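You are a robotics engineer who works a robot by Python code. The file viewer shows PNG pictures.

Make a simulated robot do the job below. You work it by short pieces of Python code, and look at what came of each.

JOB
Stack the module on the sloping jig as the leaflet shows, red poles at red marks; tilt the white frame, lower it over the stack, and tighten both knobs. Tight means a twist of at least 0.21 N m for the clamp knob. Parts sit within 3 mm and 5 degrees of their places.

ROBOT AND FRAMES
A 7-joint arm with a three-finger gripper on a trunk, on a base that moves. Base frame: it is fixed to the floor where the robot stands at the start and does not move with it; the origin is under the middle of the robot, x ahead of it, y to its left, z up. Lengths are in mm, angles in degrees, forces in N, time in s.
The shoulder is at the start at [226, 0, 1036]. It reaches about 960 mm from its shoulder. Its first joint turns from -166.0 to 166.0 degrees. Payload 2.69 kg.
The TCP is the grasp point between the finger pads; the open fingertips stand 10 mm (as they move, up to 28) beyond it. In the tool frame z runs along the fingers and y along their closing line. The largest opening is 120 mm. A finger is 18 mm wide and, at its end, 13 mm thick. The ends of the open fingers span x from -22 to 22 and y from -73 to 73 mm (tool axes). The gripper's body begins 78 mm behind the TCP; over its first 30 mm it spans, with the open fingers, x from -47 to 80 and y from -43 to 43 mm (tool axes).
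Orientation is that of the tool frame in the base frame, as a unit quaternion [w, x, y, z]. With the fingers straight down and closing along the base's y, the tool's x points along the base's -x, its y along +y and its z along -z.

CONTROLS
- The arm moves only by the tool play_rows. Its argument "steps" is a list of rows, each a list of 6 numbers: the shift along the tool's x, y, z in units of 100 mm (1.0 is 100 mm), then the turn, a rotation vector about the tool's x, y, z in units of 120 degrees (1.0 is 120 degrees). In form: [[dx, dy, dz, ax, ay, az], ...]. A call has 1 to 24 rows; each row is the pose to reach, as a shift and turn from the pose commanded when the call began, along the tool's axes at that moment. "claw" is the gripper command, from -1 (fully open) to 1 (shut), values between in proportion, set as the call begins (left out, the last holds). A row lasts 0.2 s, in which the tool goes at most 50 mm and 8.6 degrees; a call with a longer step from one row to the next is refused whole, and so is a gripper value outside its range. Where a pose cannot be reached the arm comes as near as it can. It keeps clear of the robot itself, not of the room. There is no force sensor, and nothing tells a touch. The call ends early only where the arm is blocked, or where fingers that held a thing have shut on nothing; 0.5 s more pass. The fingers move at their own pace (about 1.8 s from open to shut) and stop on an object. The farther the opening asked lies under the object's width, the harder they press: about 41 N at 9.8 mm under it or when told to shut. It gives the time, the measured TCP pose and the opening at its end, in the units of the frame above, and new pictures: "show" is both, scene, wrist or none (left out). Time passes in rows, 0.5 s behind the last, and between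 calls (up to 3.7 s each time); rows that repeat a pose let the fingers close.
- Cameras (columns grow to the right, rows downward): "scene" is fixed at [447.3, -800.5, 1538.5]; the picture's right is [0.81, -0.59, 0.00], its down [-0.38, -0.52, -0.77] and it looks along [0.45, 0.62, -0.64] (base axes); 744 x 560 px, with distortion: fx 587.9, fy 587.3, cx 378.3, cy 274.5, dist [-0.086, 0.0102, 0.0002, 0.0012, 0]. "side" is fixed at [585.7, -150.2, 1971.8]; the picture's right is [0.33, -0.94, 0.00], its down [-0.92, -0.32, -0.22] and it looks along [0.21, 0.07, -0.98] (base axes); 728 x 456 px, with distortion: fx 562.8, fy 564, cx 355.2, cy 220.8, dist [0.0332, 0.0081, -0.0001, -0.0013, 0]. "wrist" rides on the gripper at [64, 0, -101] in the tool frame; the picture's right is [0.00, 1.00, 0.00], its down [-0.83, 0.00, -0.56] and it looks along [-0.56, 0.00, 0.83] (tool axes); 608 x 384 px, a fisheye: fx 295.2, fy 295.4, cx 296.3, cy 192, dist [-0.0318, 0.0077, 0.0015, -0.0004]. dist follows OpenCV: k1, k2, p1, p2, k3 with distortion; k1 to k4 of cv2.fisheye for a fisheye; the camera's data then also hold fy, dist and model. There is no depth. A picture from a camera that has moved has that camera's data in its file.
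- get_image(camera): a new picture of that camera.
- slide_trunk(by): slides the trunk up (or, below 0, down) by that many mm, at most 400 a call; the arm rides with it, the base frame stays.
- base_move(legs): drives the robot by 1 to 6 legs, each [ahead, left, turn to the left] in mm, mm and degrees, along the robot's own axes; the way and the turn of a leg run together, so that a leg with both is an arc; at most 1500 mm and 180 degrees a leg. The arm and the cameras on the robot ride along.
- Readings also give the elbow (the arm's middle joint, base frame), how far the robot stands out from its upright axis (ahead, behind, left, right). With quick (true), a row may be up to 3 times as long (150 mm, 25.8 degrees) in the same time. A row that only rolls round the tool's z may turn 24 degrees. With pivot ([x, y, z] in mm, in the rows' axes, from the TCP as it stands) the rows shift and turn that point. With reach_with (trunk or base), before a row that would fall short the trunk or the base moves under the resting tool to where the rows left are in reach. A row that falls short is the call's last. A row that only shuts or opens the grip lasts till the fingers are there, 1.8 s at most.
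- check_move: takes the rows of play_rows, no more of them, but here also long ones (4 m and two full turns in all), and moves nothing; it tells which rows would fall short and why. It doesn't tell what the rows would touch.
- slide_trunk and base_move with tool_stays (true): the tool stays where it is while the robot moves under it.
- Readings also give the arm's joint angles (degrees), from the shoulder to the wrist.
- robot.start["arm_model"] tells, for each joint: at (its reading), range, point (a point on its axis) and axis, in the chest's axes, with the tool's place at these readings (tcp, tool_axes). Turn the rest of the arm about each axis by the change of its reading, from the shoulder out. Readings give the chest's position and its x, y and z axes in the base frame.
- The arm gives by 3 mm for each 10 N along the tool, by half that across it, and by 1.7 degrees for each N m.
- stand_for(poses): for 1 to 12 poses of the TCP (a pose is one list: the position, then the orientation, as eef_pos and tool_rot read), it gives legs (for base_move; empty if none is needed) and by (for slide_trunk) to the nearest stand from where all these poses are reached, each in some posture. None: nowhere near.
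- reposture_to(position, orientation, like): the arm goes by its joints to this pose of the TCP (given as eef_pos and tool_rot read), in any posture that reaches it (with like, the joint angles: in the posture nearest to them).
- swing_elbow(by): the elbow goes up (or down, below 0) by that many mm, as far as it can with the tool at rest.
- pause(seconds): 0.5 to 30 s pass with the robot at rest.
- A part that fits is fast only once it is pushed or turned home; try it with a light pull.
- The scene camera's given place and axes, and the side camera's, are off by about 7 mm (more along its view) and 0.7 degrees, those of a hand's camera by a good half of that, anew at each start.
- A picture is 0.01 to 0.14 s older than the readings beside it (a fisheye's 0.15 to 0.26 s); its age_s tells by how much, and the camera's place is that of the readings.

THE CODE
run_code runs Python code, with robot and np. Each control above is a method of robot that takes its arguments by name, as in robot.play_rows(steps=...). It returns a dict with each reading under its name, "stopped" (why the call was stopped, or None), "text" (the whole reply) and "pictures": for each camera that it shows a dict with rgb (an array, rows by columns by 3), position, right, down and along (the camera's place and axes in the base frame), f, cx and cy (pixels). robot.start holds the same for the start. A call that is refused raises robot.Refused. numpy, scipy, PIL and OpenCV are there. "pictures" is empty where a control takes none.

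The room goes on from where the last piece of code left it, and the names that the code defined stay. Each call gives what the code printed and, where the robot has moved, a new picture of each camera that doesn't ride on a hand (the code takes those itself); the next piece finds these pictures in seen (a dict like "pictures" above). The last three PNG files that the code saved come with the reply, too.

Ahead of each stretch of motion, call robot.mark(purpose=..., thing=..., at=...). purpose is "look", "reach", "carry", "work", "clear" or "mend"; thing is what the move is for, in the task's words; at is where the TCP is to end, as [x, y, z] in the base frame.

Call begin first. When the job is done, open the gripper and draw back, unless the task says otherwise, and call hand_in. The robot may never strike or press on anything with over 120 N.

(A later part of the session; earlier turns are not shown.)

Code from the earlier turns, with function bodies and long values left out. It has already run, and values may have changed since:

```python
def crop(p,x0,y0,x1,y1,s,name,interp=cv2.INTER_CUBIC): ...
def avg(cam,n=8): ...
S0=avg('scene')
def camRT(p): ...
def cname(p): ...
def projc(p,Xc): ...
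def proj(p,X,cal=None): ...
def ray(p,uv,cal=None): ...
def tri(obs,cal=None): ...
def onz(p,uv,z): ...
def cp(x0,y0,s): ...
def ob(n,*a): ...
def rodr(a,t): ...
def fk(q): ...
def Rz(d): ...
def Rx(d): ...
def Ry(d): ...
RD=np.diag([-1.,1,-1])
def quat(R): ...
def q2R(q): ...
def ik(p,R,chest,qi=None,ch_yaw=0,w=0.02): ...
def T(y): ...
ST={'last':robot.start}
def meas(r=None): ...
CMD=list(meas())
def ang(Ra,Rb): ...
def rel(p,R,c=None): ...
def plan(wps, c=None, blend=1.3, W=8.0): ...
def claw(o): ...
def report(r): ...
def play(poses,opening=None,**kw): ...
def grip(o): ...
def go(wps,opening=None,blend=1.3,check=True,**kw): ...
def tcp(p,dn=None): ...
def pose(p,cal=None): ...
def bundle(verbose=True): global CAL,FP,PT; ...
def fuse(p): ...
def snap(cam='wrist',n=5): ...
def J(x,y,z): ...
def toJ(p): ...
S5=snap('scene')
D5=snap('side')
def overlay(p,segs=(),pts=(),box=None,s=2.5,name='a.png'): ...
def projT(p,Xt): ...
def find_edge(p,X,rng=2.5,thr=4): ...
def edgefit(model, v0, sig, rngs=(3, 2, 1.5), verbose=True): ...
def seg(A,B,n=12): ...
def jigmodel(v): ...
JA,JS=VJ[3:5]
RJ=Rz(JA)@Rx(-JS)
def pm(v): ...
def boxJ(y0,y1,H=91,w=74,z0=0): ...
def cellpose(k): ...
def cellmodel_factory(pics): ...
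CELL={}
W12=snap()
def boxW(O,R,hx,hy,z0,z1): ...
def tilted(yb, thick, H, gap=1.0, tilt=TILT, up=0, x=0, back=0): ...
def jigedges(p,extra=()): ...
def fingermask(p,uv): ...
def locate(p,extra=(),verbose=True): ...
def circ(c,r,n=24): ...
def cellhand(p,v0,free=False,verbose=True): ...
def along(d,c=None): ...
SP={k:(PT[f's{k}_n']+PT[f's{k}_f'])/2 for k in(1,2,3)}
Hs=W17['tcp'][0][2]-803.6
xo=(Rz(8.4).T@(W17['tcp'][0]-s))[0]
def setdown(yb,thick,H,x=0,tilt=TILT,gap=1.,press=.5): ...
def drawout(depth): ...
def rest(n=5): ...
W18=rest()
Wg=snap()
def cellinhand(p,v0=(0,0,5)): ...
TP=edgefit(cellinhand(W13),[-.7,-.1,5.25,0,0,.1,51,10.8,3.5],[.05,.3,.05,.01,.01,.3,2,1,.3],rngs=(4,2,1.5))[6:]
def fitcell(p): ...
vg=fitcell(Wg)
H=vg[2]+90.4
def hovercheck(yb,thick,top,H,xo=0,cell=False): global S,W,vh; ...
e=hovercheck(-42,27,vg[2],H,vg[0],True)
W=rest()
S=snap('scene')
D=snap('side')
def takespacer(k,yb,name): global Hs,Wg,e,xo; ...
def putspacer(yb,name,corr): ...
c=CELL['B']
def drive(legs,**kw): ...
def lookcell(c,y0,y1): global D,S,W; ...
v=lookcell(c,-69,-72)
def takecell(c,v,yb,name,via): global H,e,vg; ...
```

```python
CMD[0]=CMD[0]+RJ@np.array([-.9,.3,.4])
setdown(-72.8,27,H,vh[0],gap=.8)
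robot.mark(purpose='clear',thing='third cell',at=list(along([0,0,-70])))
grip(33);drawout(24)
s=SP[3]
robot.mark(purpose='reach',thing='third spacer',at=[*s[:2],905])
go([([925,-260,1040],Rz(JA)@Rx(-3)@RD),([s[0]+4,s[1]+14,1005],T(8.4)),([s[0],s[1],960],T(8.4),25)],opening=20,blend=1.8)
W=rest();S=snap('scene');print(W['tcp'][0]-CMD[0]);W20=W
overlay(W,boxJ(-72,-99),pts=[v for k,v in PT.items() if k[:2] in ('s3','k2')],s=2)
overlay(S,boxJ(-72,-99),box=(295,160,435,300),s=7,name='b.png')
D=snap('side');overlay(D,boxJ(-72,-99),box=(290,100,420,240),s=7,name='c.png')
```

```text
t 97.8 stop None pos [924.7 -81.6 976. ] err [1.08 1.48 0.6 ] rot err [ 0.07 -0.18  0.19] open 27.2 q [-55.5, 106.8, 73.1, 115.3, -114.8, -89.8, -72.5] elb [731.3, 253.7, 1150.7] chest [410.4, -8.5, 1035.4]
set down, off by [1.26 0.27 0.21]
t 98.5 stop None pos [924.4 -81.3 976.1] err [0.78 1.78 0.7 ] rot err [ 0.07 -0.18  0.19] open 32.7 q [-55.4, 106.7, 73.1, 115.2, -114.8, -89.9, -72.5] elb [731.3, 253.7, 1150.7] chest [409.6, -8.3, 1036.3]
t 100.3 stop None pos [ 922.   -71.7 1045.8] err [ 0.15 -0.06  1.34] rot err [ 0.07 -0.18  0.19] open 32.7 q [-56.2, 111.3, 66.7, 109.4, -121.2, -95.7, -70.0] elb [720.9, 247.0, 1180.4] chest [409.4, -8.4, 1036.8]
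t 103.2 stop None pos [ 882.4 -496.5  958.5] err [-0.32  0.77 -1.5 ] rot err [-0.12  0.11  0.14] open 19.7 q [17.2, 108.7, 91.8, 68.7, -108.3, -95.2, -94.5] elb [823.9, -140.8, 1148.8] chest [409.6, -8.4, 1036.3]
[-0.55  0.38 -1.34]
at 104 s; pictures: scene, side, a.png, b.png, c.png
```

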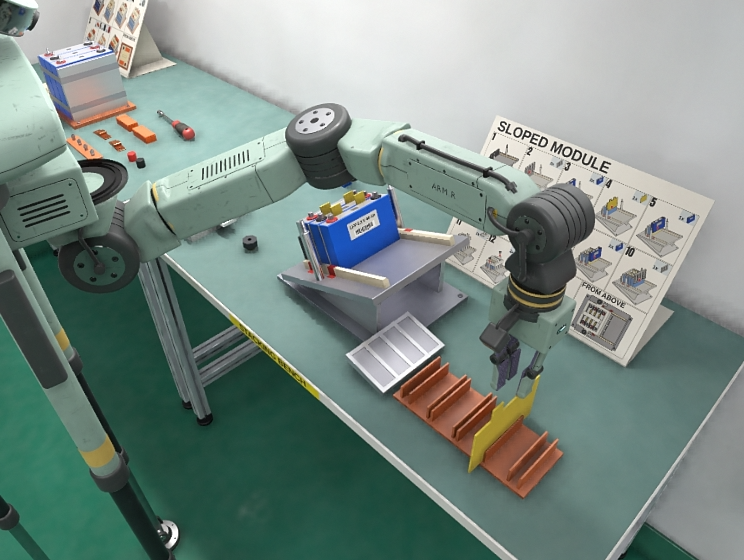

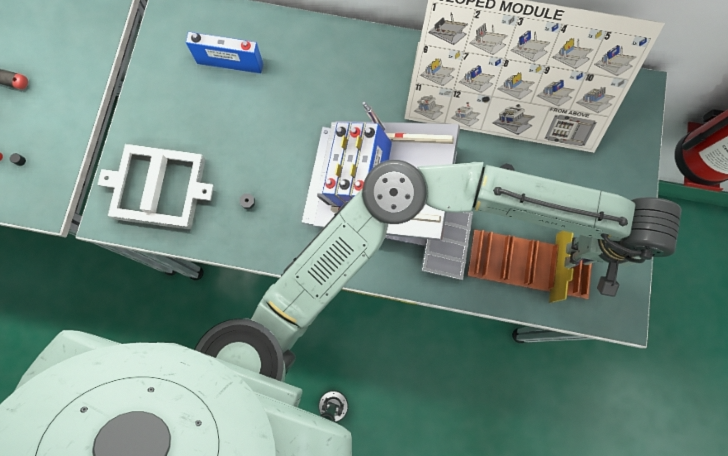

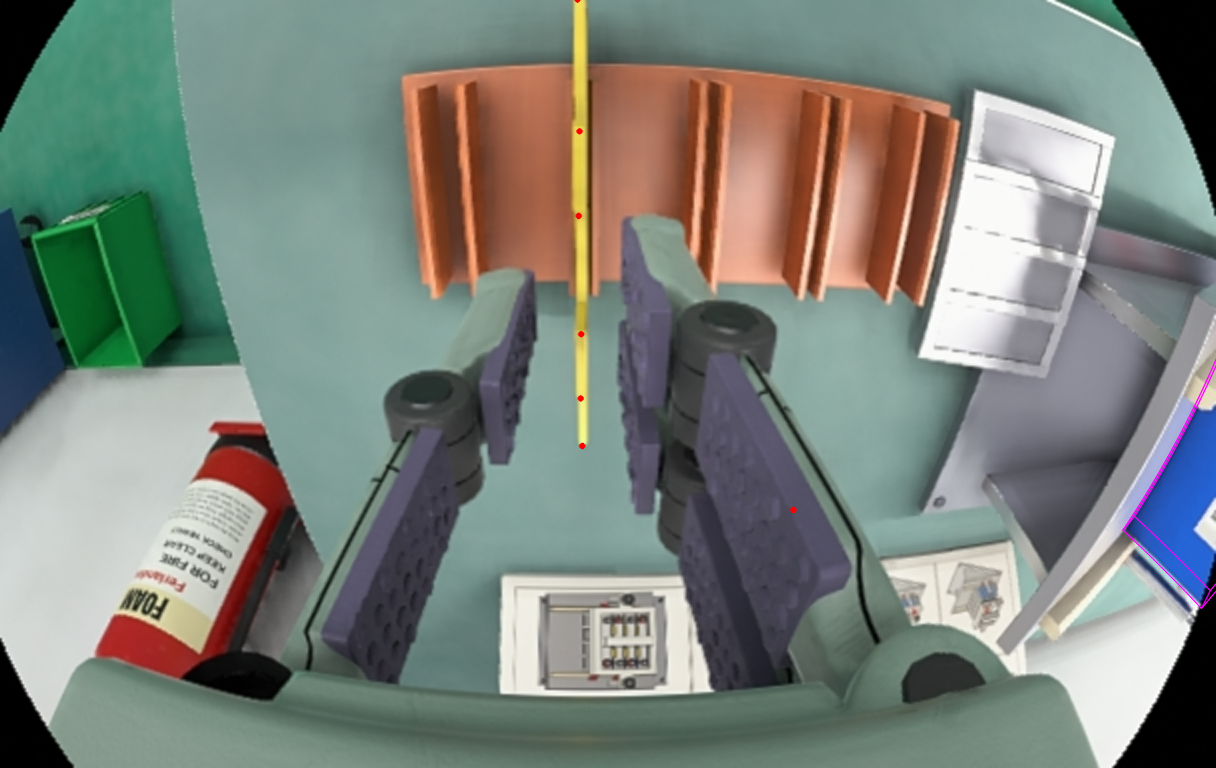

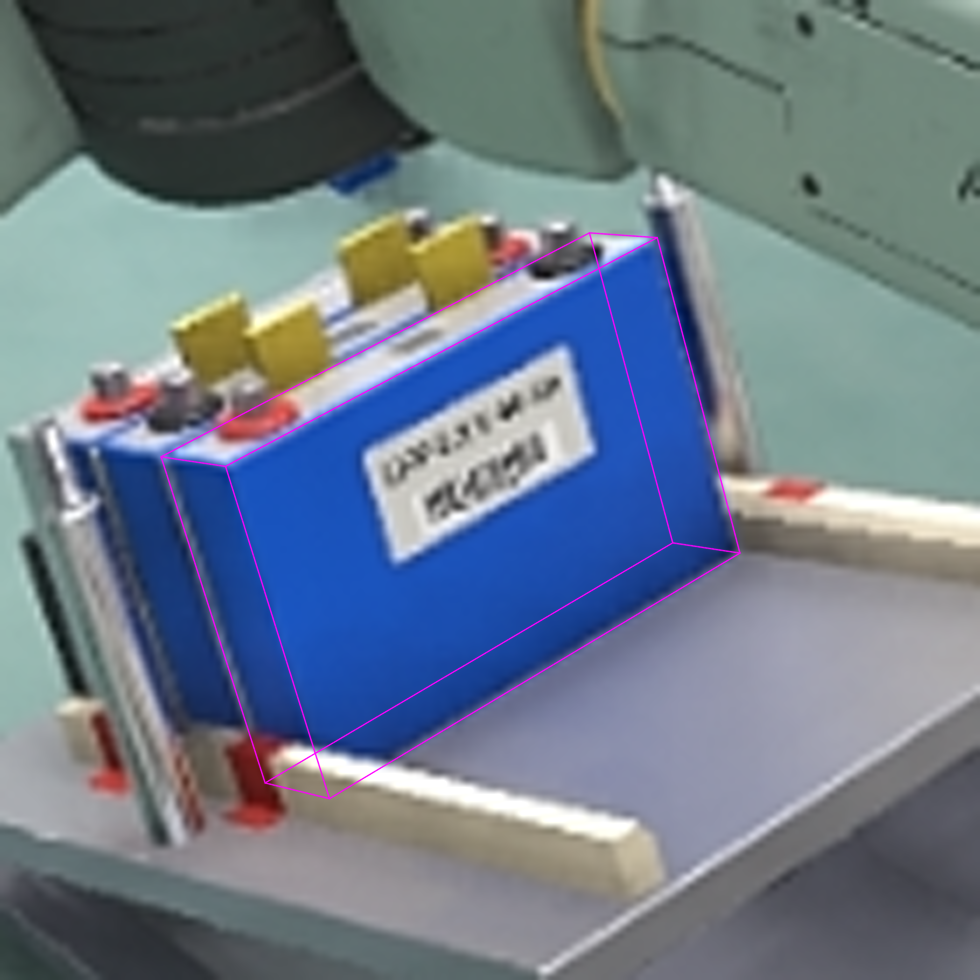

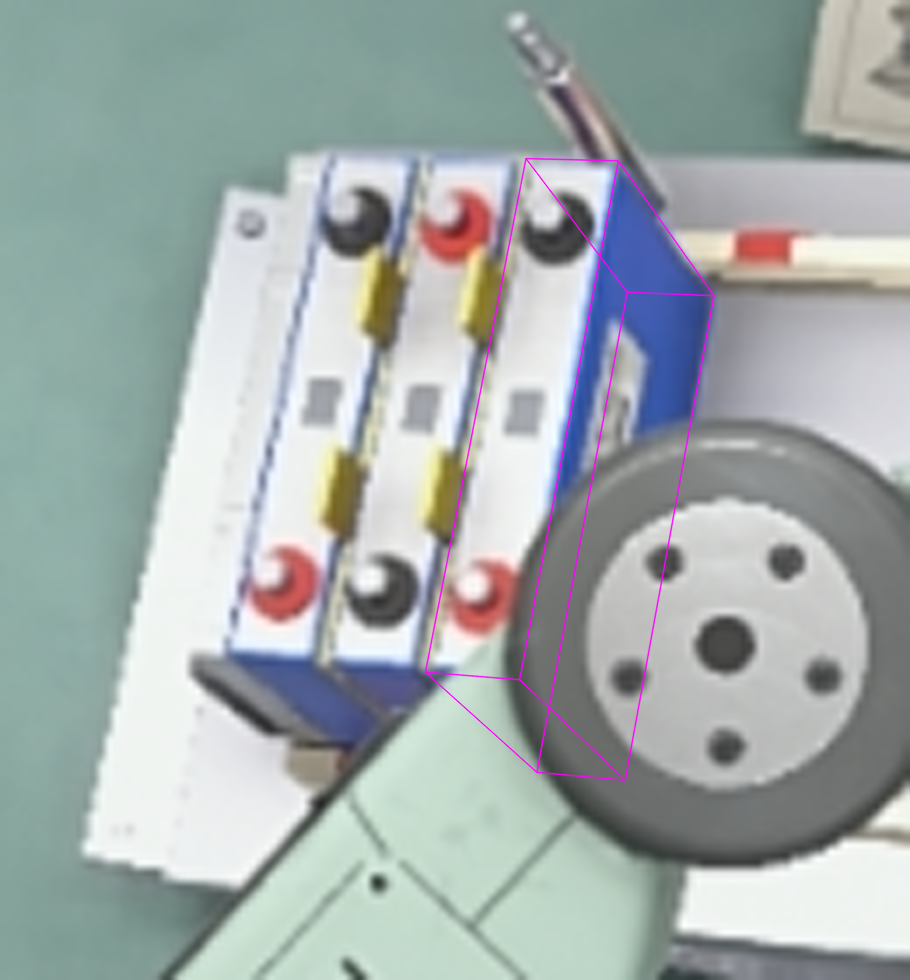

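```python
takespacer(3,-99.3,'third spacer')
```

```text
t 104.9 stop None pos [ 881.3 -497.8  905.6] err [-1.42 -0.53  0.6 ] rot err [-0.12  0.11  0.14] open 15.5 q [16.2, 105.1, 94.4, 72.4, -105.9, -90.6, -96.1] elb [833.7, -139.2, 1127.1] chest [410.5, -9.0, 1036.3]
t 105.9 stop None pos [ 881.3 -497.7  905.6] err [-1.42 -0.43  0.6 ] rot err [-0.12  0.11  0.14] open 3.3 q [16.2, 105.1, 94.4, 72.4, -105.9, -90.6, -96.1] elb [833.7, -139.2, 1127.1] chest [410.6, -9.0, 1036.3]
101.71590718724883 -0.7455568921493828
t 110.6 stop None pos [ 925.7  -94.2 1017.2] err [-0.72  1.    0.62] rot err [-0.1   0.07  0.17] open 3.3 q [-49.8, 104.1, 66.3, 110.7, -114.2, -99.6, -76.0] elb [756.8, 237.1, 1140.0] chest [410.6, -9.0, 1036.0]
read [-0.49  0.21  0.61]
fit [-0.26 -0.99  0.28 -0.    0.16  0.11] sd [0.6  0.48 0.57 0.1  0.15 0.12]
tcp in jig [  -1.65 -135.13  129.6 ] minus cmd [-0.9  -0.76  0.54] rot [-0.07  0.25 -0.13]
at 111 s; pictures: scene, side, a.png, b.png
```

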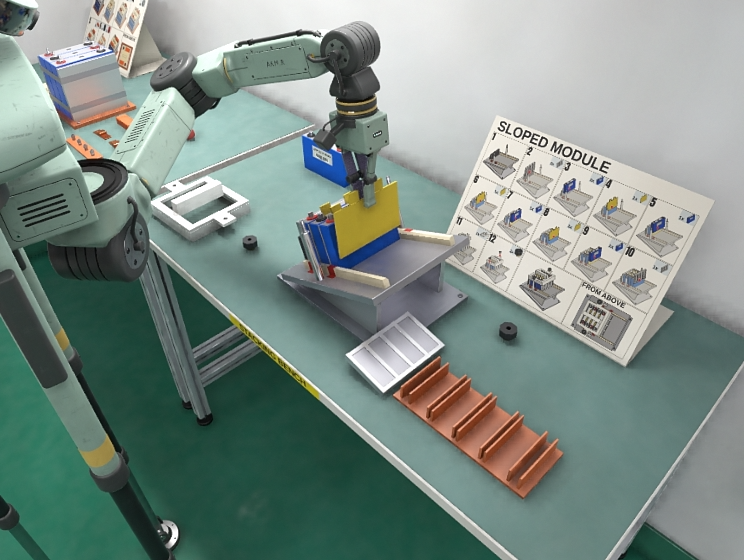

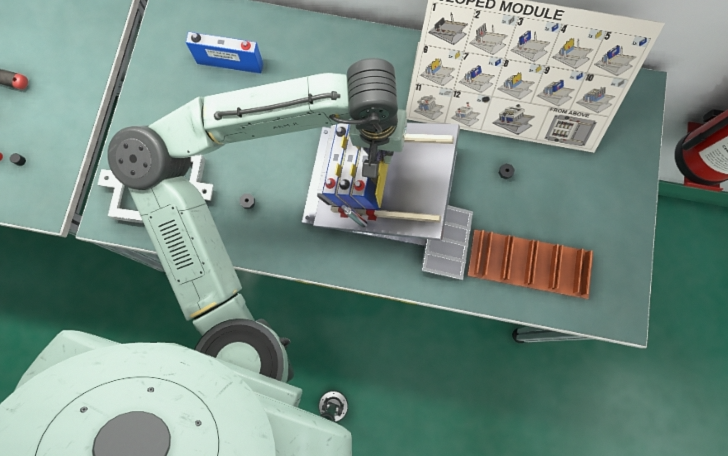

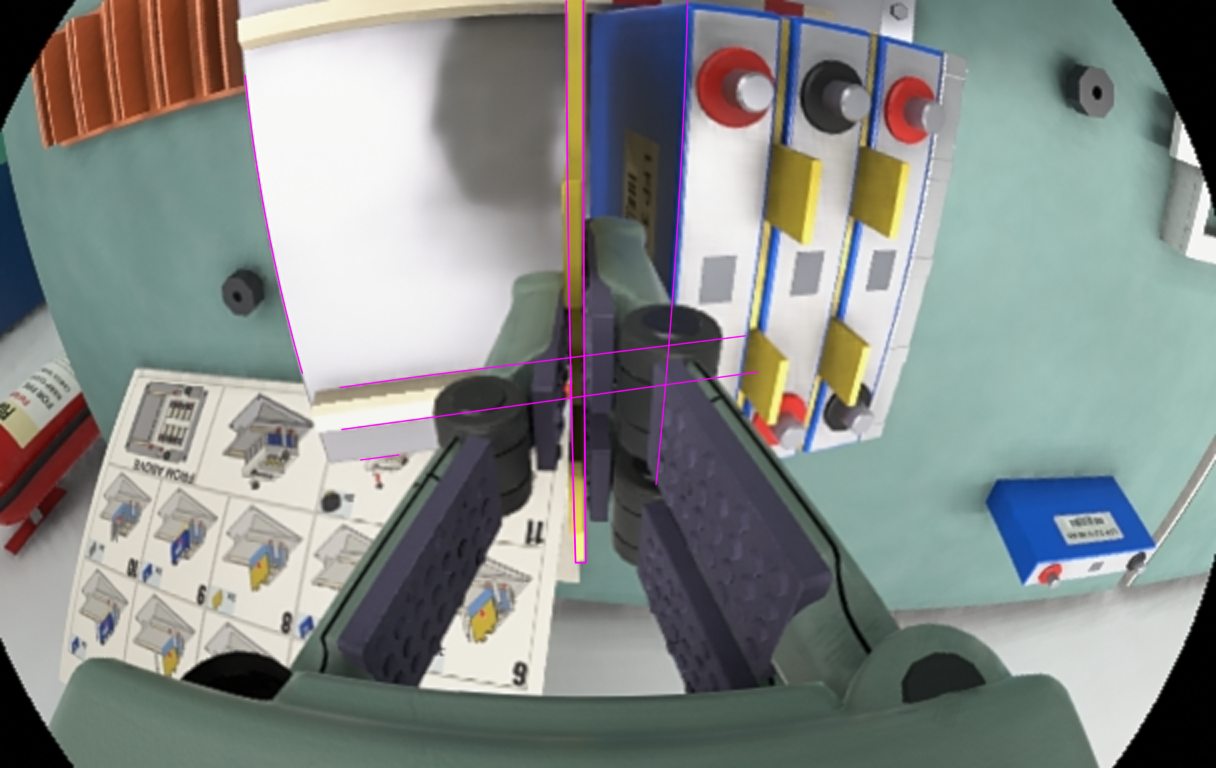

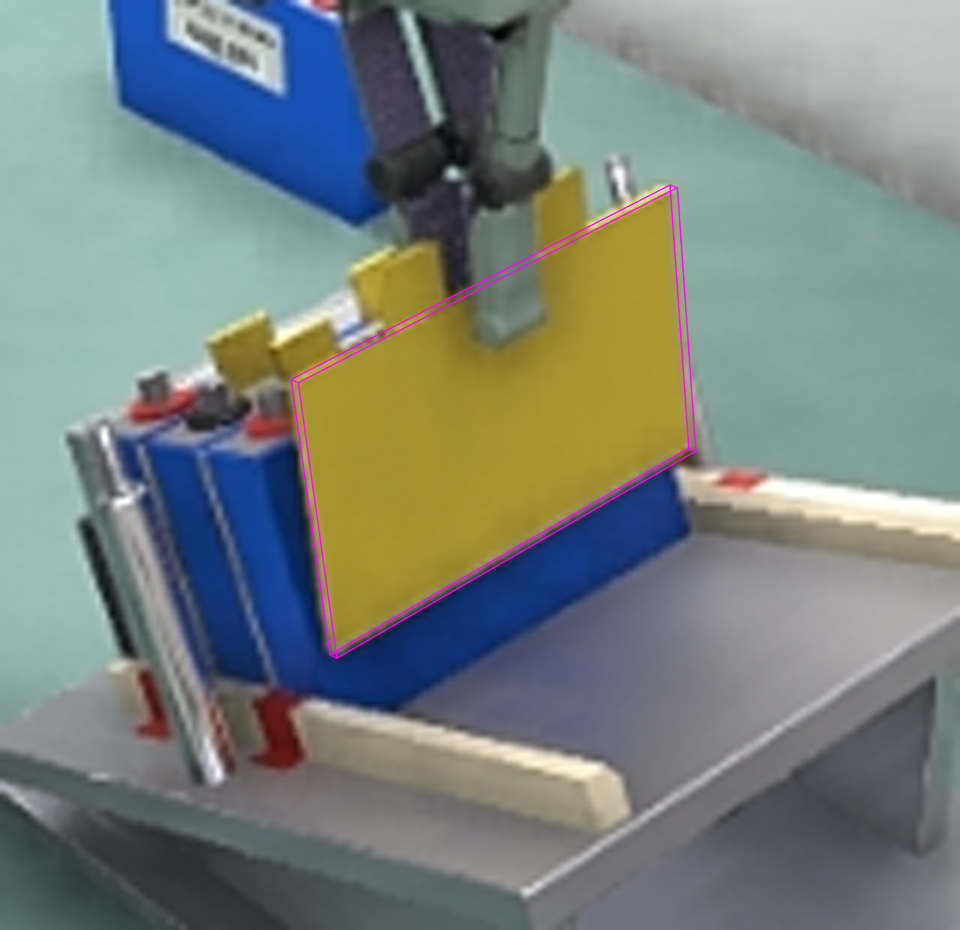

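```python
putspacer(-99.6,'third spacer',[0,-.3,.4])
c=CELL['A']
robot.mark(purpose='reach',thing='fourth cell',at=[c[0],c[1],894])
go([([990,60,1050],T(-28)),([1078,295,1000],T(-74)),([c[0],c[1],945],T(c[3]-180),25)],opening=42,blend=1.8)
v=lookcell(c,-99,-102)
```

```text
t 112.6 stop None pos [927.5 -98.7 986. ] err [0.54 0.04 0.69] rot err [0.13 0.09 0.17] open 3.3 q [-50.0, 102.2, 69.4, 113.1, -111.5, -96.8, -76.5] elb [760.9, 238.5, 1123.5] chest [410.5, -8.5, 1036.2]
set down, off by [ 1.15 -0.33  0.44]
t 113.2 stop None pos [927.4 -98.6 985.9] err [0.44 0.14 0.59] rot err [0.13 0.08 0.06] open 11.9 q [-50.1, 102.2, 69.4, 113.1, -111.5, -96.8, -76.5] elb [760.9, 238.5, 1123.5] chest [410.5, -8.4, 1036.2]
t 115.0 stop None pos [ 925.9  -89.8 1054.3] err [ 0.22  0.65 -0.5 ] rot err [0.13 0.08 0.06] open 11.9 q [-49.6, 107.0, 63.3, 106.8, -117.4, -102.4, -74.7] elb [752.3, 230.8, 1157.0] chest [410.2, -9.8, 1036.1]
t 118.5 stop None pos [1090.7  314.8  943.1] err [ 1.05  2.02 -1.9 ] rot err [ 0.16  0.01 -0.07] open 42.0 q [-54.8, 99.6, 81.8, 50.9, -92.4, -102.6, 82.6] elb [741.8, 259.5, 1099.0] chest [410.0, -9.6, 1036.0]
[ 1.24  1.81 -2.  ]
fit [-1.01 -0.04 55.49 -0.    0.01  0.11 52.07 11.39  3.5 ] sd [0.1  0.08 0.23 0.01 0.09 0.22 0.01 0.01 0.01]
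expected [-1.56 -1.38 54.  ]
at 119 s; pictures: scene, side, a.png, b.png
```

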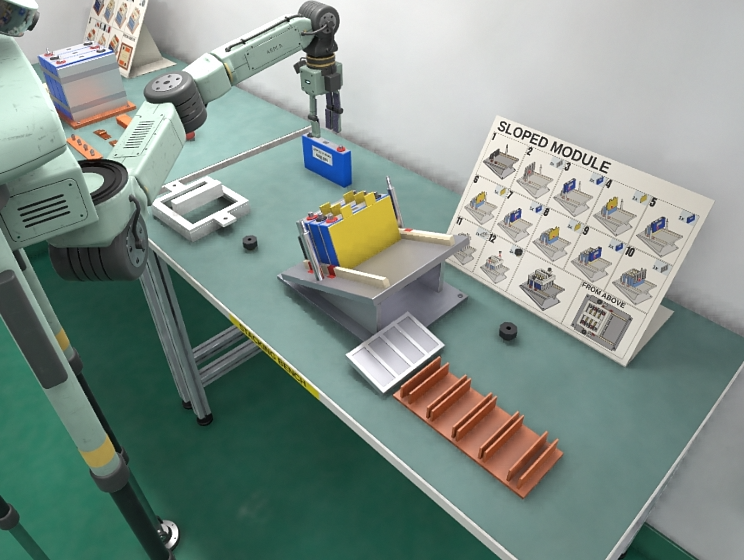

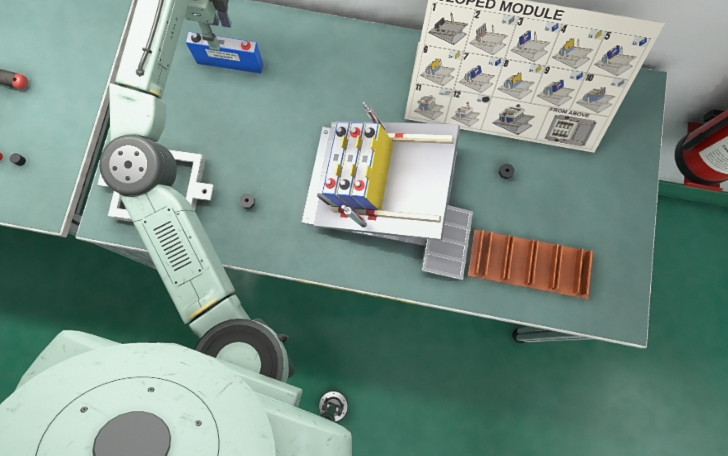

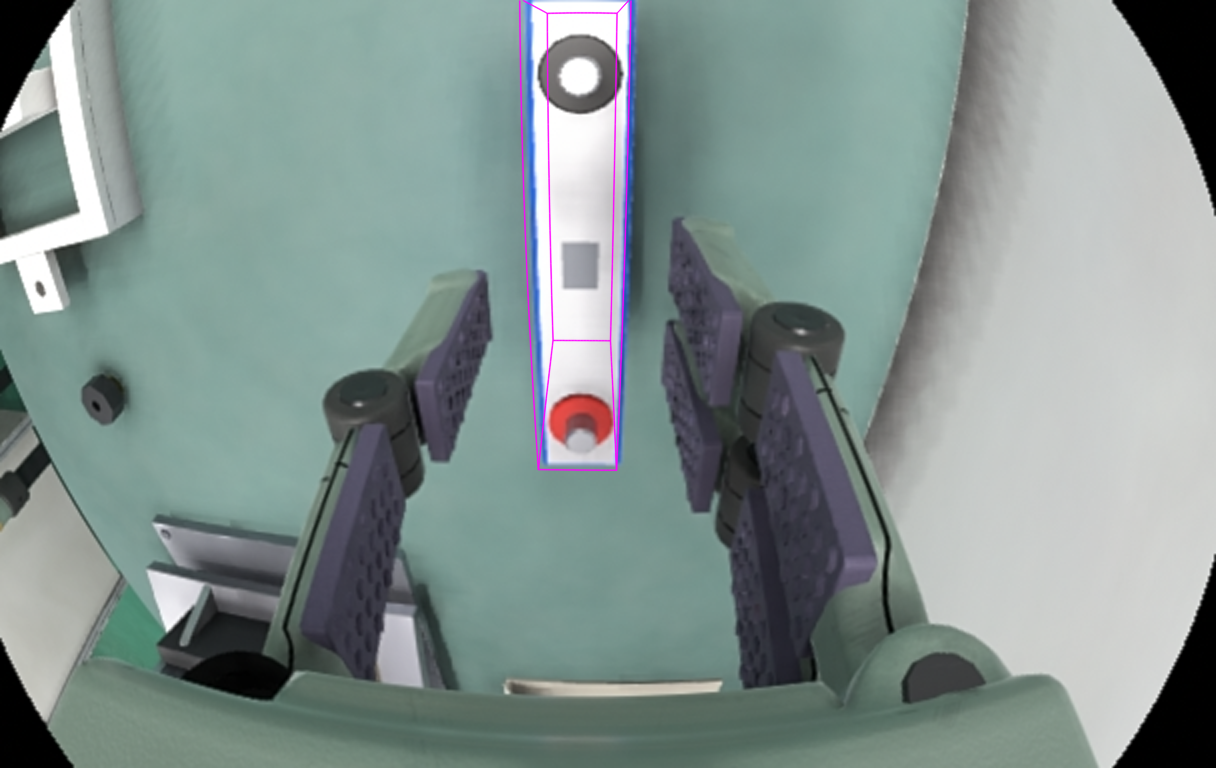

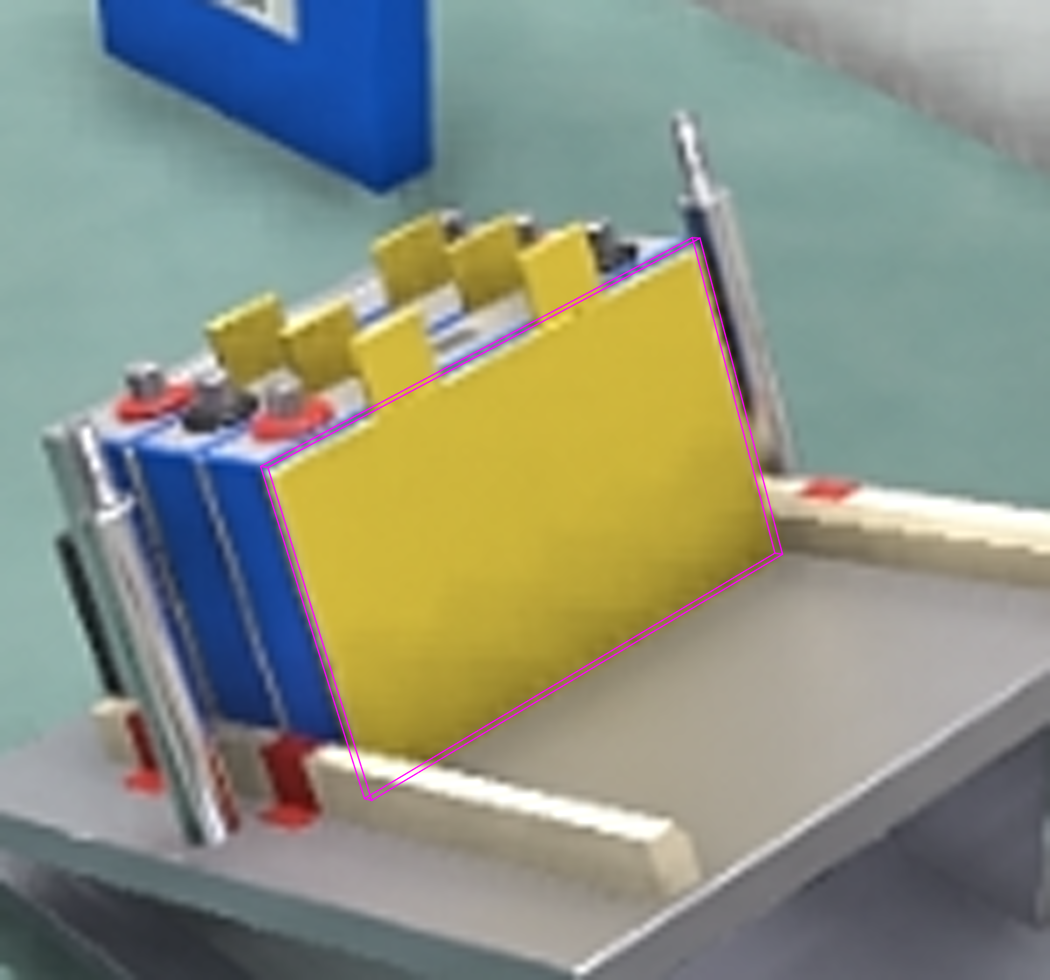

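```python
takecell(c,v,-102.5,'fourth cell',[([1075,280,1020],T(-76),38),([1010,110,1108],T(-45),42),([945,-100,1112],Rz(4)@Rx(-5)@RD,42)])
```

```text
t 120.2 stop None pos [1089.2  311.6  895.1] err [-1.06 -1.57  1.6 ] rot err [ 0.16  0.01 -0.07] open 38.0 q [-56.9, 96.0, 84.0, 55.8, -91.6, -98.5, 80.3] elb [733.7, 272.7, 1078.1] chest [410.0, -9.5, 1036.2]
t 121.1 stop None pos [1090.6  312.1  896.2] err [ 0.34 -1.07  2.7 ] rot err [ 0.    0.   -0.07] open 27.1 q [-56.8, 96.1, 83.9, 55.7, -91.6, -98.5, 80.3] elb [733.3, 269.5, 1079.7] chest [410.0, -9.6, 1036.2]
fit [ 1.87 -0.35  7.25 -0.    0.07  0.26 52.07 11.39  3.5 ] sd [0.07 0.06 0.17 0.01 0.15 0.19 0.01 0.01 0.01]
t 126.4 stop None pos [ 930.2 -106.3 1020. ] err [-0.6   0.12 -0.13] rot err [-0.06  0.04  0.18] open 27.1 q [-50.8, 110.9, 70.5, 109.3, -118.9, -92.7, -73.3] elb [744.8, 228.4, 1174.1] chest [410.4, -9.6, 1036.3]
read [-0.86 -1.18 -0.09]
fit [ 0.05 -0.38  0.15 -0.03  0.08  0.19] sd [0.8  0.51 0.57 0.1  0.14 0.15]
tcp in jig [   1.   -148.21  128.1 ] minus cmd [-0.87 -1.59 -0.08] rot [-0.05  0.16 -0.16]
fit [ 1.7  -0.37  5.55 -0.    1.32  0.23 52.07 11.39  3.5 ] sd [0.09 0.06 0.22 0.01 0.17 0.18 0.01 0.01 0.01]
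at 127 s; pictures: scene, side, a.png, b.png
```

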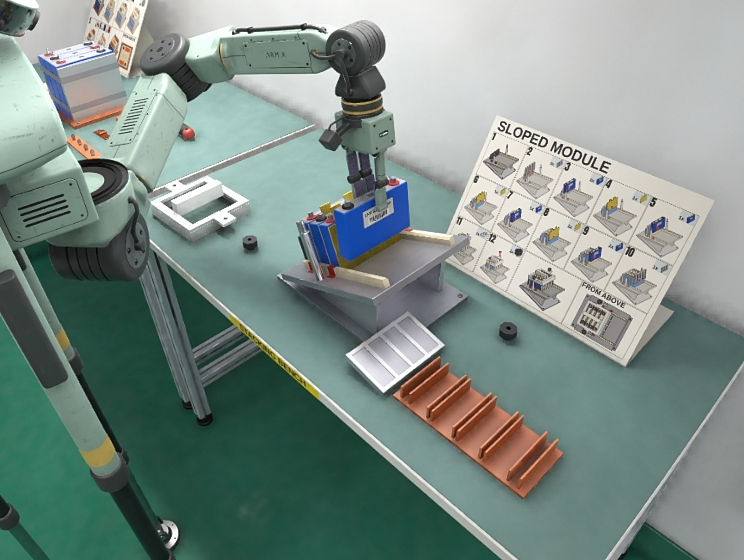

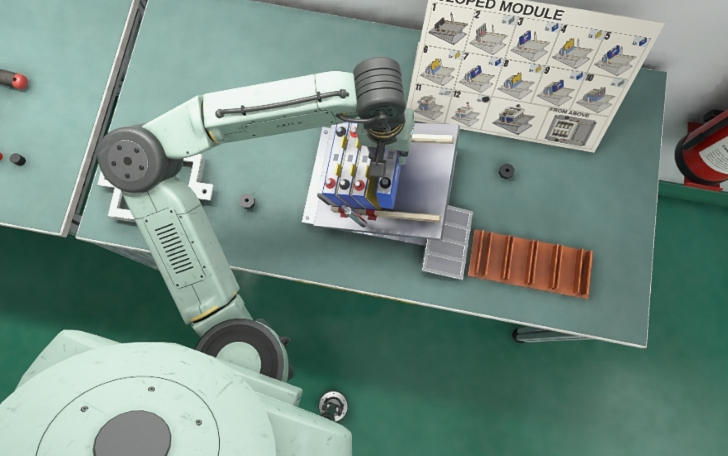

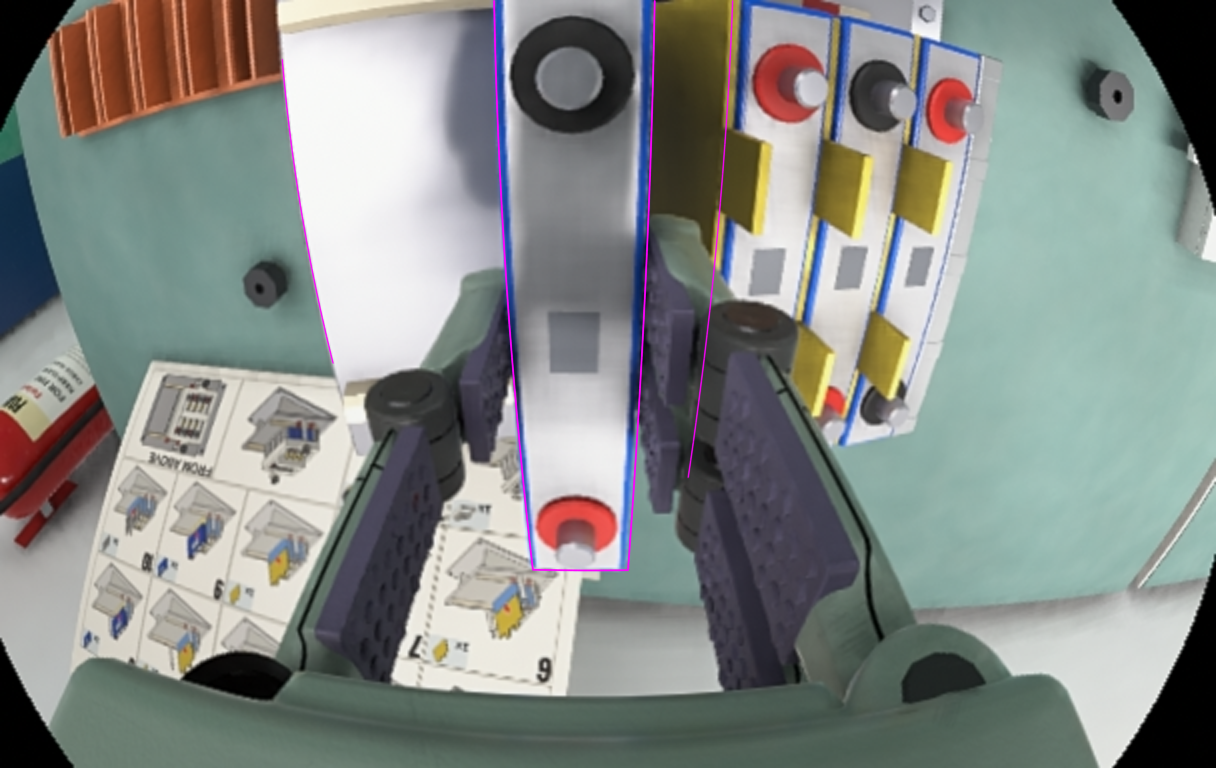

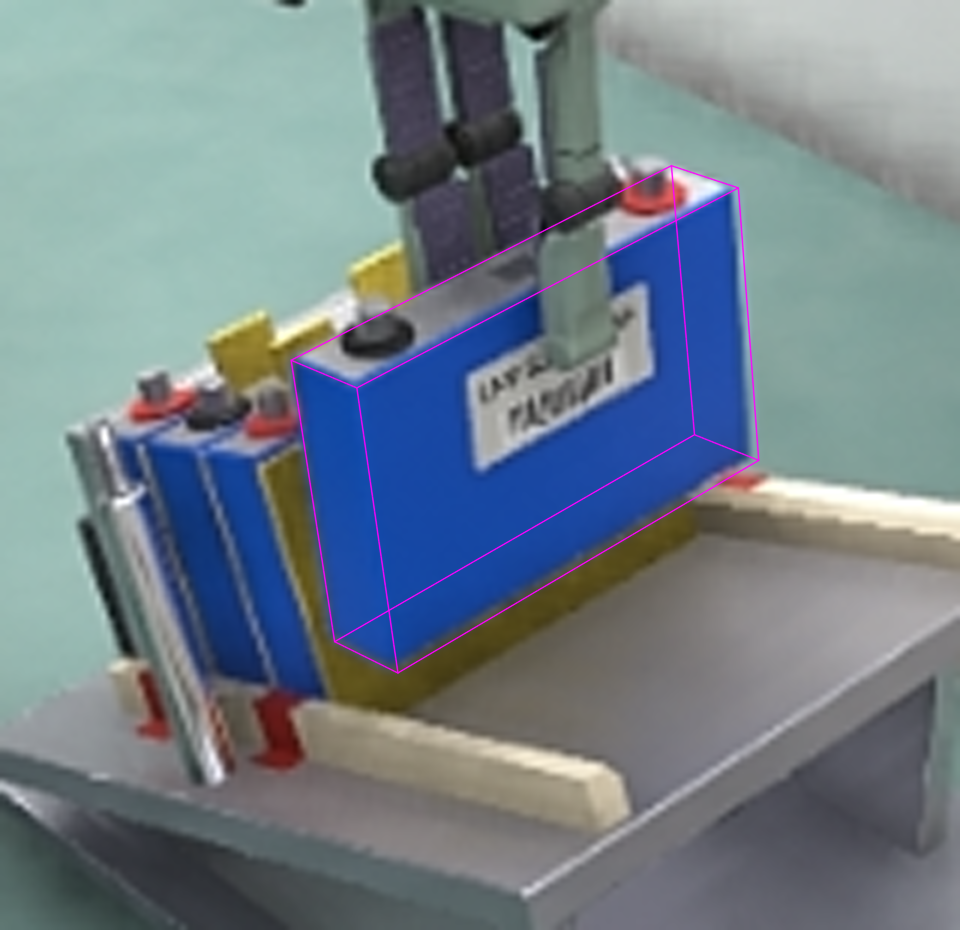

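```python
CMD[0]=CMD[0]+RJ@np.array([-.4,-.9,0])
setdown(-102.9,27,97.1,1.8,gap=.8)
robot.mark(purpose='clear',thing='fourth cell',at=list(along([0,0,-70])))
grip(33);drawout(22)
W=rest();S=snap('scene');D=snap('side');W21,S21,D21=W,S,D
overlay(W,boxJ(-102,-129),s=2)
overlay(S,boxJ(-102,-129),box=(295,160,455,310),s=6,name='b.png')
s_=cp(325,285,8);d_=cp(400,190-125,6);f=cp(0,0,2)
PC={'nl':tri([(S5,s_(163,554)),(D5,d_(133,1233)),(W20,f(1115,136))]),'nr':tri([(S5,s_(467,865)),(D5,d_(378,1290)),(W20,f(975,90))]),'fr':tri([(S5,s_(961,482)),(D5,d_(439,877)),(W20,f(919,356))]),'fl':tri([(S5,s_(661,208)),(W20,f(1046,377))])}
for k,v in PC.items():print(k,v)
crop(S,330,290,580,510,5,'c.png')
```

```text
t 128.3 stop None pos [ 931.1 -110.   989.7] err [-0.19  0.05  1.39] rot err [-0.17 -0.08  0.3 ] open 27.1 q [-50.8, 108.6, 73.0, 112.2, -115.6, -90.2, -74.5] elb [749.8, 232.9, 1162.3] chest [410.5, -9.6, 1036.3]
set down, off by [ 0.57 -0.49  1.6 ]
t 128.9 stop None pos [ 930.1 -109.4  990.5] err [-1.19  0.65  2.19] rot err [-0.17 -0.08  0.3 ] open 32.8 q [-50.8, 108.5, 73.0, 112.3, -115.6, -90.2, -74.5] elb [750.8, 230.6, 1162.3] chest [410.0, -9.4, 1036.5]
t 131.3 stop None pos [ 927.   -99.9 1057.6] err [-2.52 -1.29  0.22] rot err [-0.18  0.04  0.29] open 32.8 q [-51.5, 113.2, 67.1, 106.3, -121.8, -96.0, -72.0] elb [737.0, 225.5, 1191.4] chest [411.2, -9.2, 1036.3]
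nl (array([ 781.31, -239.98,  830.86]), array([-0.1 ,  0.21,  0.08,  0.1 ,  0.07,  0.19]))
nr (array([ 794.53, -326.67,  810.55]), array([-0.12, -0.26,  0.01, -0.05, -0.17, -0.08]))
fr (array([ 939.67, -304.42,  810.22]), array([-0.47, -0.11, -0.27,  0.78, -0.43,  0.54]))
fl (array([ 925.26, -219.23,  832.33]), array([-0.08,  0.23,  0.05,  0.16]))
at 132 s; pictures: scene, side, a.png, b.png, c.png
```

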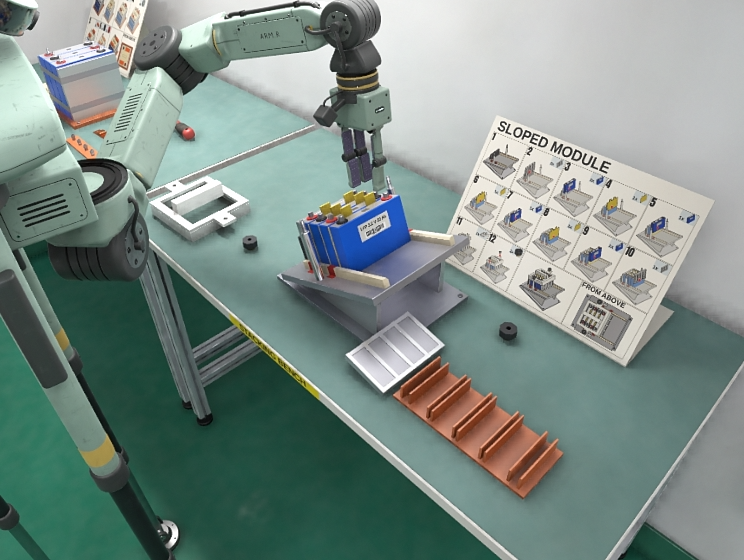

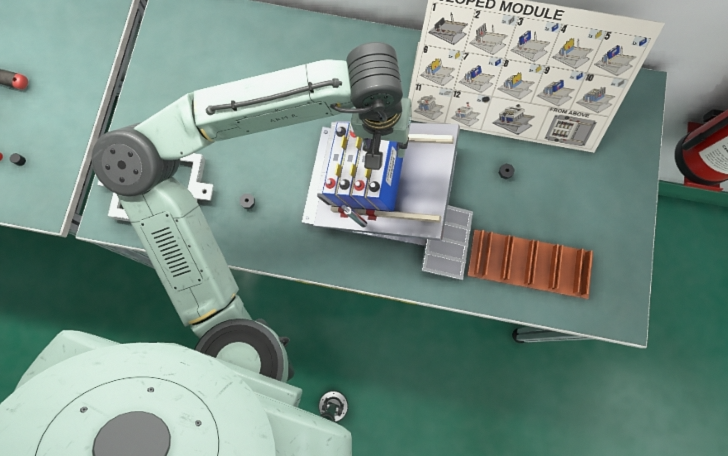

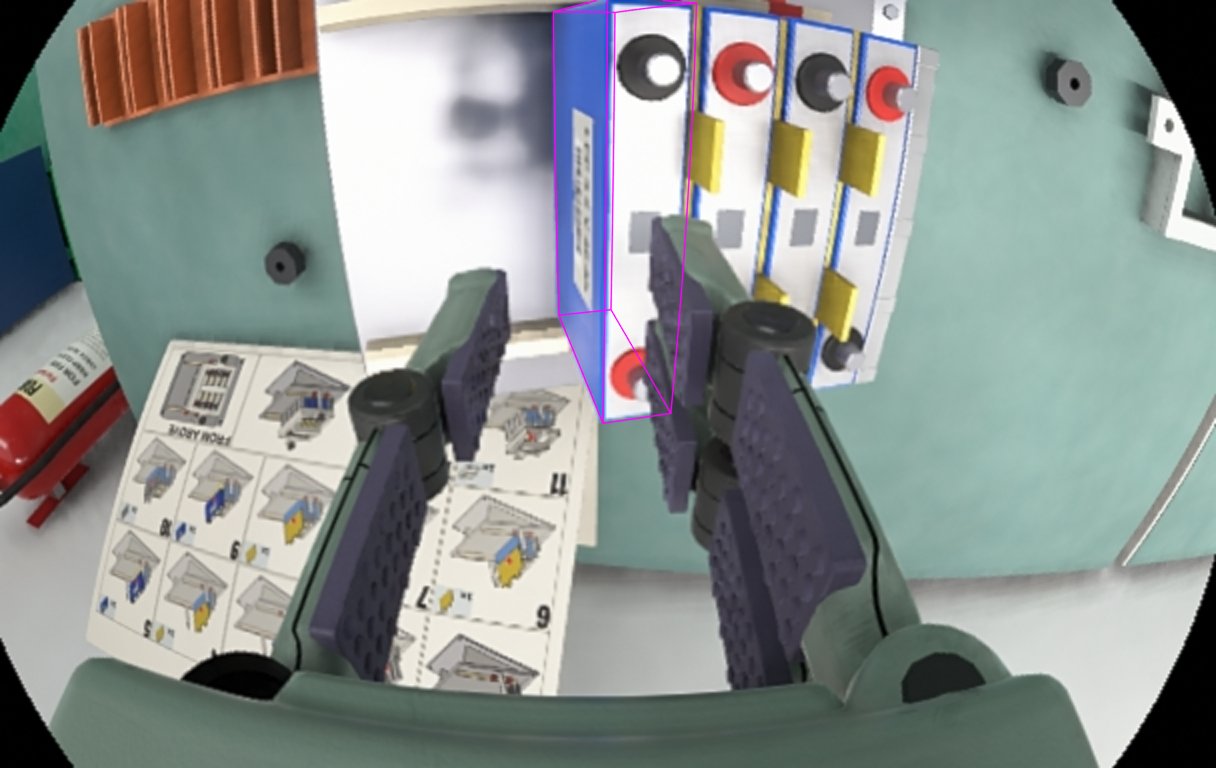

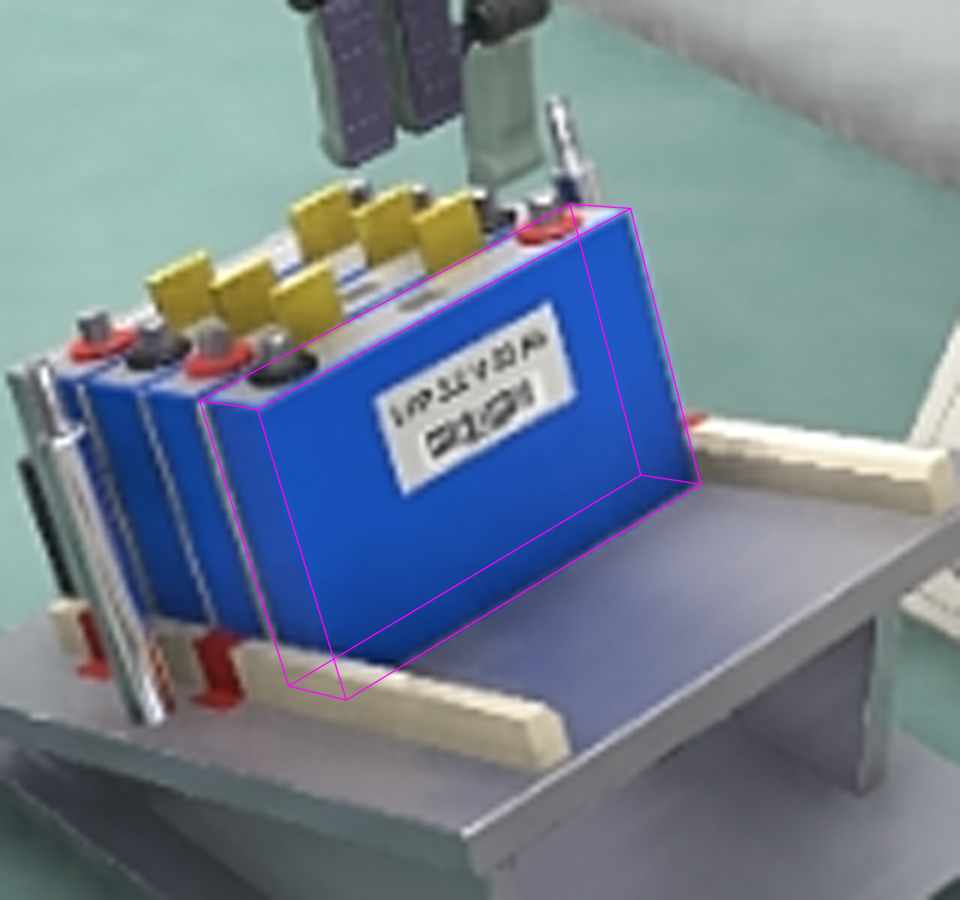

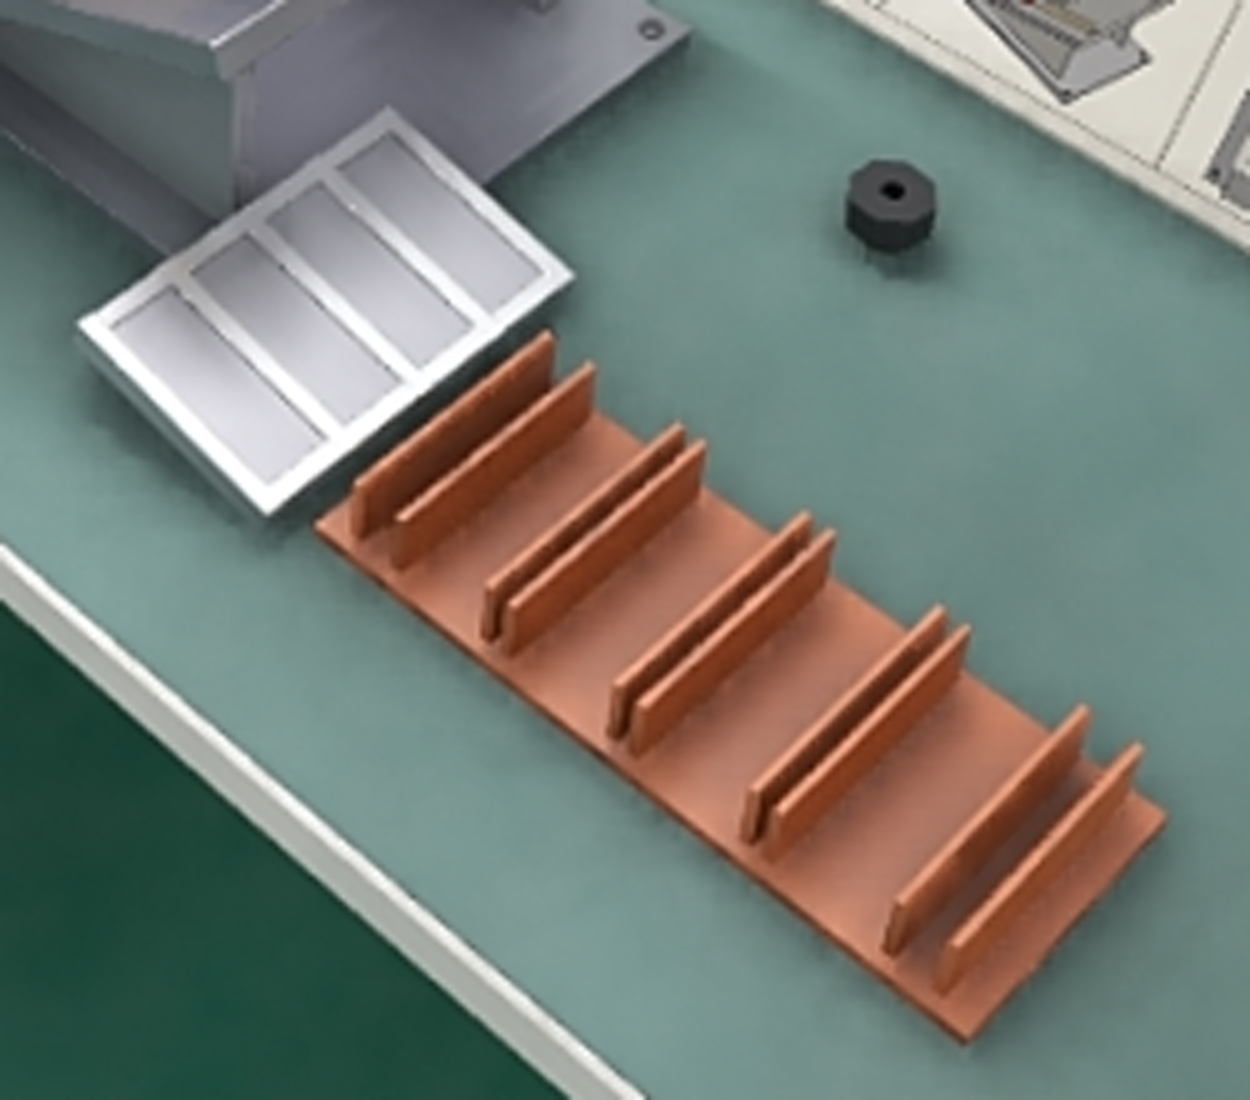

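```python
Pc={k:v[0] for k,v in PC.items()}
def platemodel(pics,which=None):
    def m(v):
        R=Rz(v[3])@Rx(v[4])@Ry(v[5]);O=v[:3];w,h=v[6:8];L=[]
        for n,p,es in pics:
            for k in es:
                A,B={'n':((-w,-h+5,0),(-w,h-5,0)),'f':((w,-h+5,0),(w,h-5,0)),'l':((-w+5,h,0),(w-5,h,0)),'r':((-w+5,-h,0),(w-5,-h,0))}[k]
                L.append((n+k,p,O+seg(A,B)@R.T))
        return L
    return m
VP=edgefit(platemodel([('S',S21,'nflr'),('D',D21,'r'),('W',W20,'nfl')]),np.r_[np.mean(list(Pc.values()),0),8.5,13.5,0,73.5,45],[2,2,2,1,1,.3,.5,.5],rngs=(2,1.5))
OP=VP[:3];RP=Rz(VP[3])@Rx(VP[4])@Ry(VP[5])
RB=Rz(8.8)
def toB(p):return RB.T@np.array(p)
def Bp(a,l,z):return RB@np.array([a,l,z],float)
r_=cp(330,290,5)
print('rack corner',toB(onz(S21,r_(316,524),803)),'wall',toB(onz(S21,r_(352,484),822)),'plate',toB(OP),[toB(v) for v in Pc.values()],'deck',toB(J(-117.3,-230.5,0)),toB(J(-117.3,-230.5,-14)),'base',toB(PT['baseNR']))
print('edge',toB(onz(S21,r_(0,543),799)),toB(onz(S21,r_(645,1098),799)),toB(onz(W12,cp(0,0,2.5)(817,300),799)),toB(onz(W18,cp(0,0,2.5)(556,200),799)))
Rg=Ry(-8)@RD;pg=np.array([-62,0,-7])-Rg@[0,0,20.2]
def held(O,R):return O+R@pg,R@Rg
G=held(OP,RP);print(G[0])
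AE=toB(onz(W12,cp(0,0,2.5)(817,300),799))[0];LF=-390
OF=Bp(AE+14,LF,811.3)
for sgn in(1,-1):
    RF=Rz(8.8+90*sgn);F=held(OF,RF)
    RH=RB@Ry(-90)@Rz(90*sgn)@RD;Hp=Bp(AE-31-4,LF,805)
    seq=[(G[0]-G[1][:,2]*90,G[1]),G,held(Bp(AE+20,LF,813),RB),F,(F[0]+[0,0,50],F[1]),(Hp+RB@[-70,0,40],RB@Ry(-70)@Rz(90*sgn)@RD),(Hp+RB@[-60,0,0],RH),(Hp,RH),(Hp+[0,0,50],RH),(Bp(AE-10,LF,1000),T(8.8+90*sgn)),(Bp(AE+10,LF,1090),T(8.8))]
    for sh in [(-200,-50),(-200,0),(-250,-50)]:
        c=robot.check_move(steps=[rel(p-[*sh,0],R) for p,R in seq]);print(sgn,sh,c['text'])
crop(S0,300,370,420,470,8,'a.png');crop(W12,290,0,370,140,8,'b.png')
```

```text
Sn:12 -0.02±0.08; Sf:12 -0.17±0.08; Sl:12 -0.00±0.12; Sr:12 -0.04±0.09; Dr:12 0.07±0.11; Wn:12 0.00±0.18; Wf:12 0.12±0.19; Wl:12 0.00±0.22
fit [ 860.57 -272.49  820.43    8.56   13.17   -0.08   73.45   44.78] sd [0.15 0.25 0.29 0.14 0.37 0.2  0.16 0.17]
rack corner [ 747.95 -453.91  803.  ] wall [ 756.08 -461.24  822.  ] plate [ 808.76 -400.94  820.43] [array([ 735.4 , -356.68,  830.86]), array([ 735.2 , -444.37,  810.55]), array([ 882.04, -444.59,  810.22]), array([ 880.83, -358.2 ,  832.33])] deck [ 784.39 -371.63  930.27] [ 784.39 -376.62  917.18] base [ 791.79 -391.63  809.19]
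edge [ 673.78 -387.21  799.  ] [ 673.09 -651.02  799.  ] [672.72 -60.25 799.  ] [ 672.27 -249.61  799.  ]
[ 796.9  -285.05  833.  ]
1 (-200, -50) would fall short: row 6, 7, 8, 9, 10 (row 6: joint 2, 7 at its end (1 is at the shoulder); short by 137.0 mm and 76.0 degrees; another posture of the arm reaches the last pose; with reach_with the robot looks for a place from which the rows are in reach)
1 (-200, 0) would fall short: row 6, 7, 8, 9, 10 (row 6: joint 2, 7 at its end (1 is at the shoulder); short by 135.0 mm and 75.0 degrees; another posture of the arm reaches the last pose; with reach_with the robot looks for a place from which the rows are in reach)
1 (-250, -50) would fall short: row 6, 7, 8, 9, 10 (row 6: joint 2, 7 at its end (1 is at the shoulder); short by 122.0 mm and 69.0 degrees; another posture of the arm reaches the last pose; with reach_with the robot looks for a place from which the rows are in reach)
-1 (-200, -50) would fall short: row 7, 8, 9 (row 7: joint 3, 6 at its end (1 is at the shoulder); short by 16.0 mm and 8.0 degrees; another posture of the arm reaches the last pose; with reach_with the robot looks for a place from which the rows are in reach)
-1 (-200, 0) would fall short: row 7, 8 (row 7: joint 3, 6 at its end (1 is at the shoulder); short by 11.0 mm and 6.0 degrees; another posture of the arm reaches the last pose; with reach_with the robot looks for a place from which the rows are in reach)
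-1 (-250, -50) would fall short: row 7, 8 (row 7: joint 3, 6 at its end (1 is at the shoulder); short by 13.0 mm and 6.0 degrees; another posture of the arm reaches the last pose; with reach_with the robot looks for a place from which the rows are in reach)
at 132 s; pictures: scene, side, a.png, b.png
```

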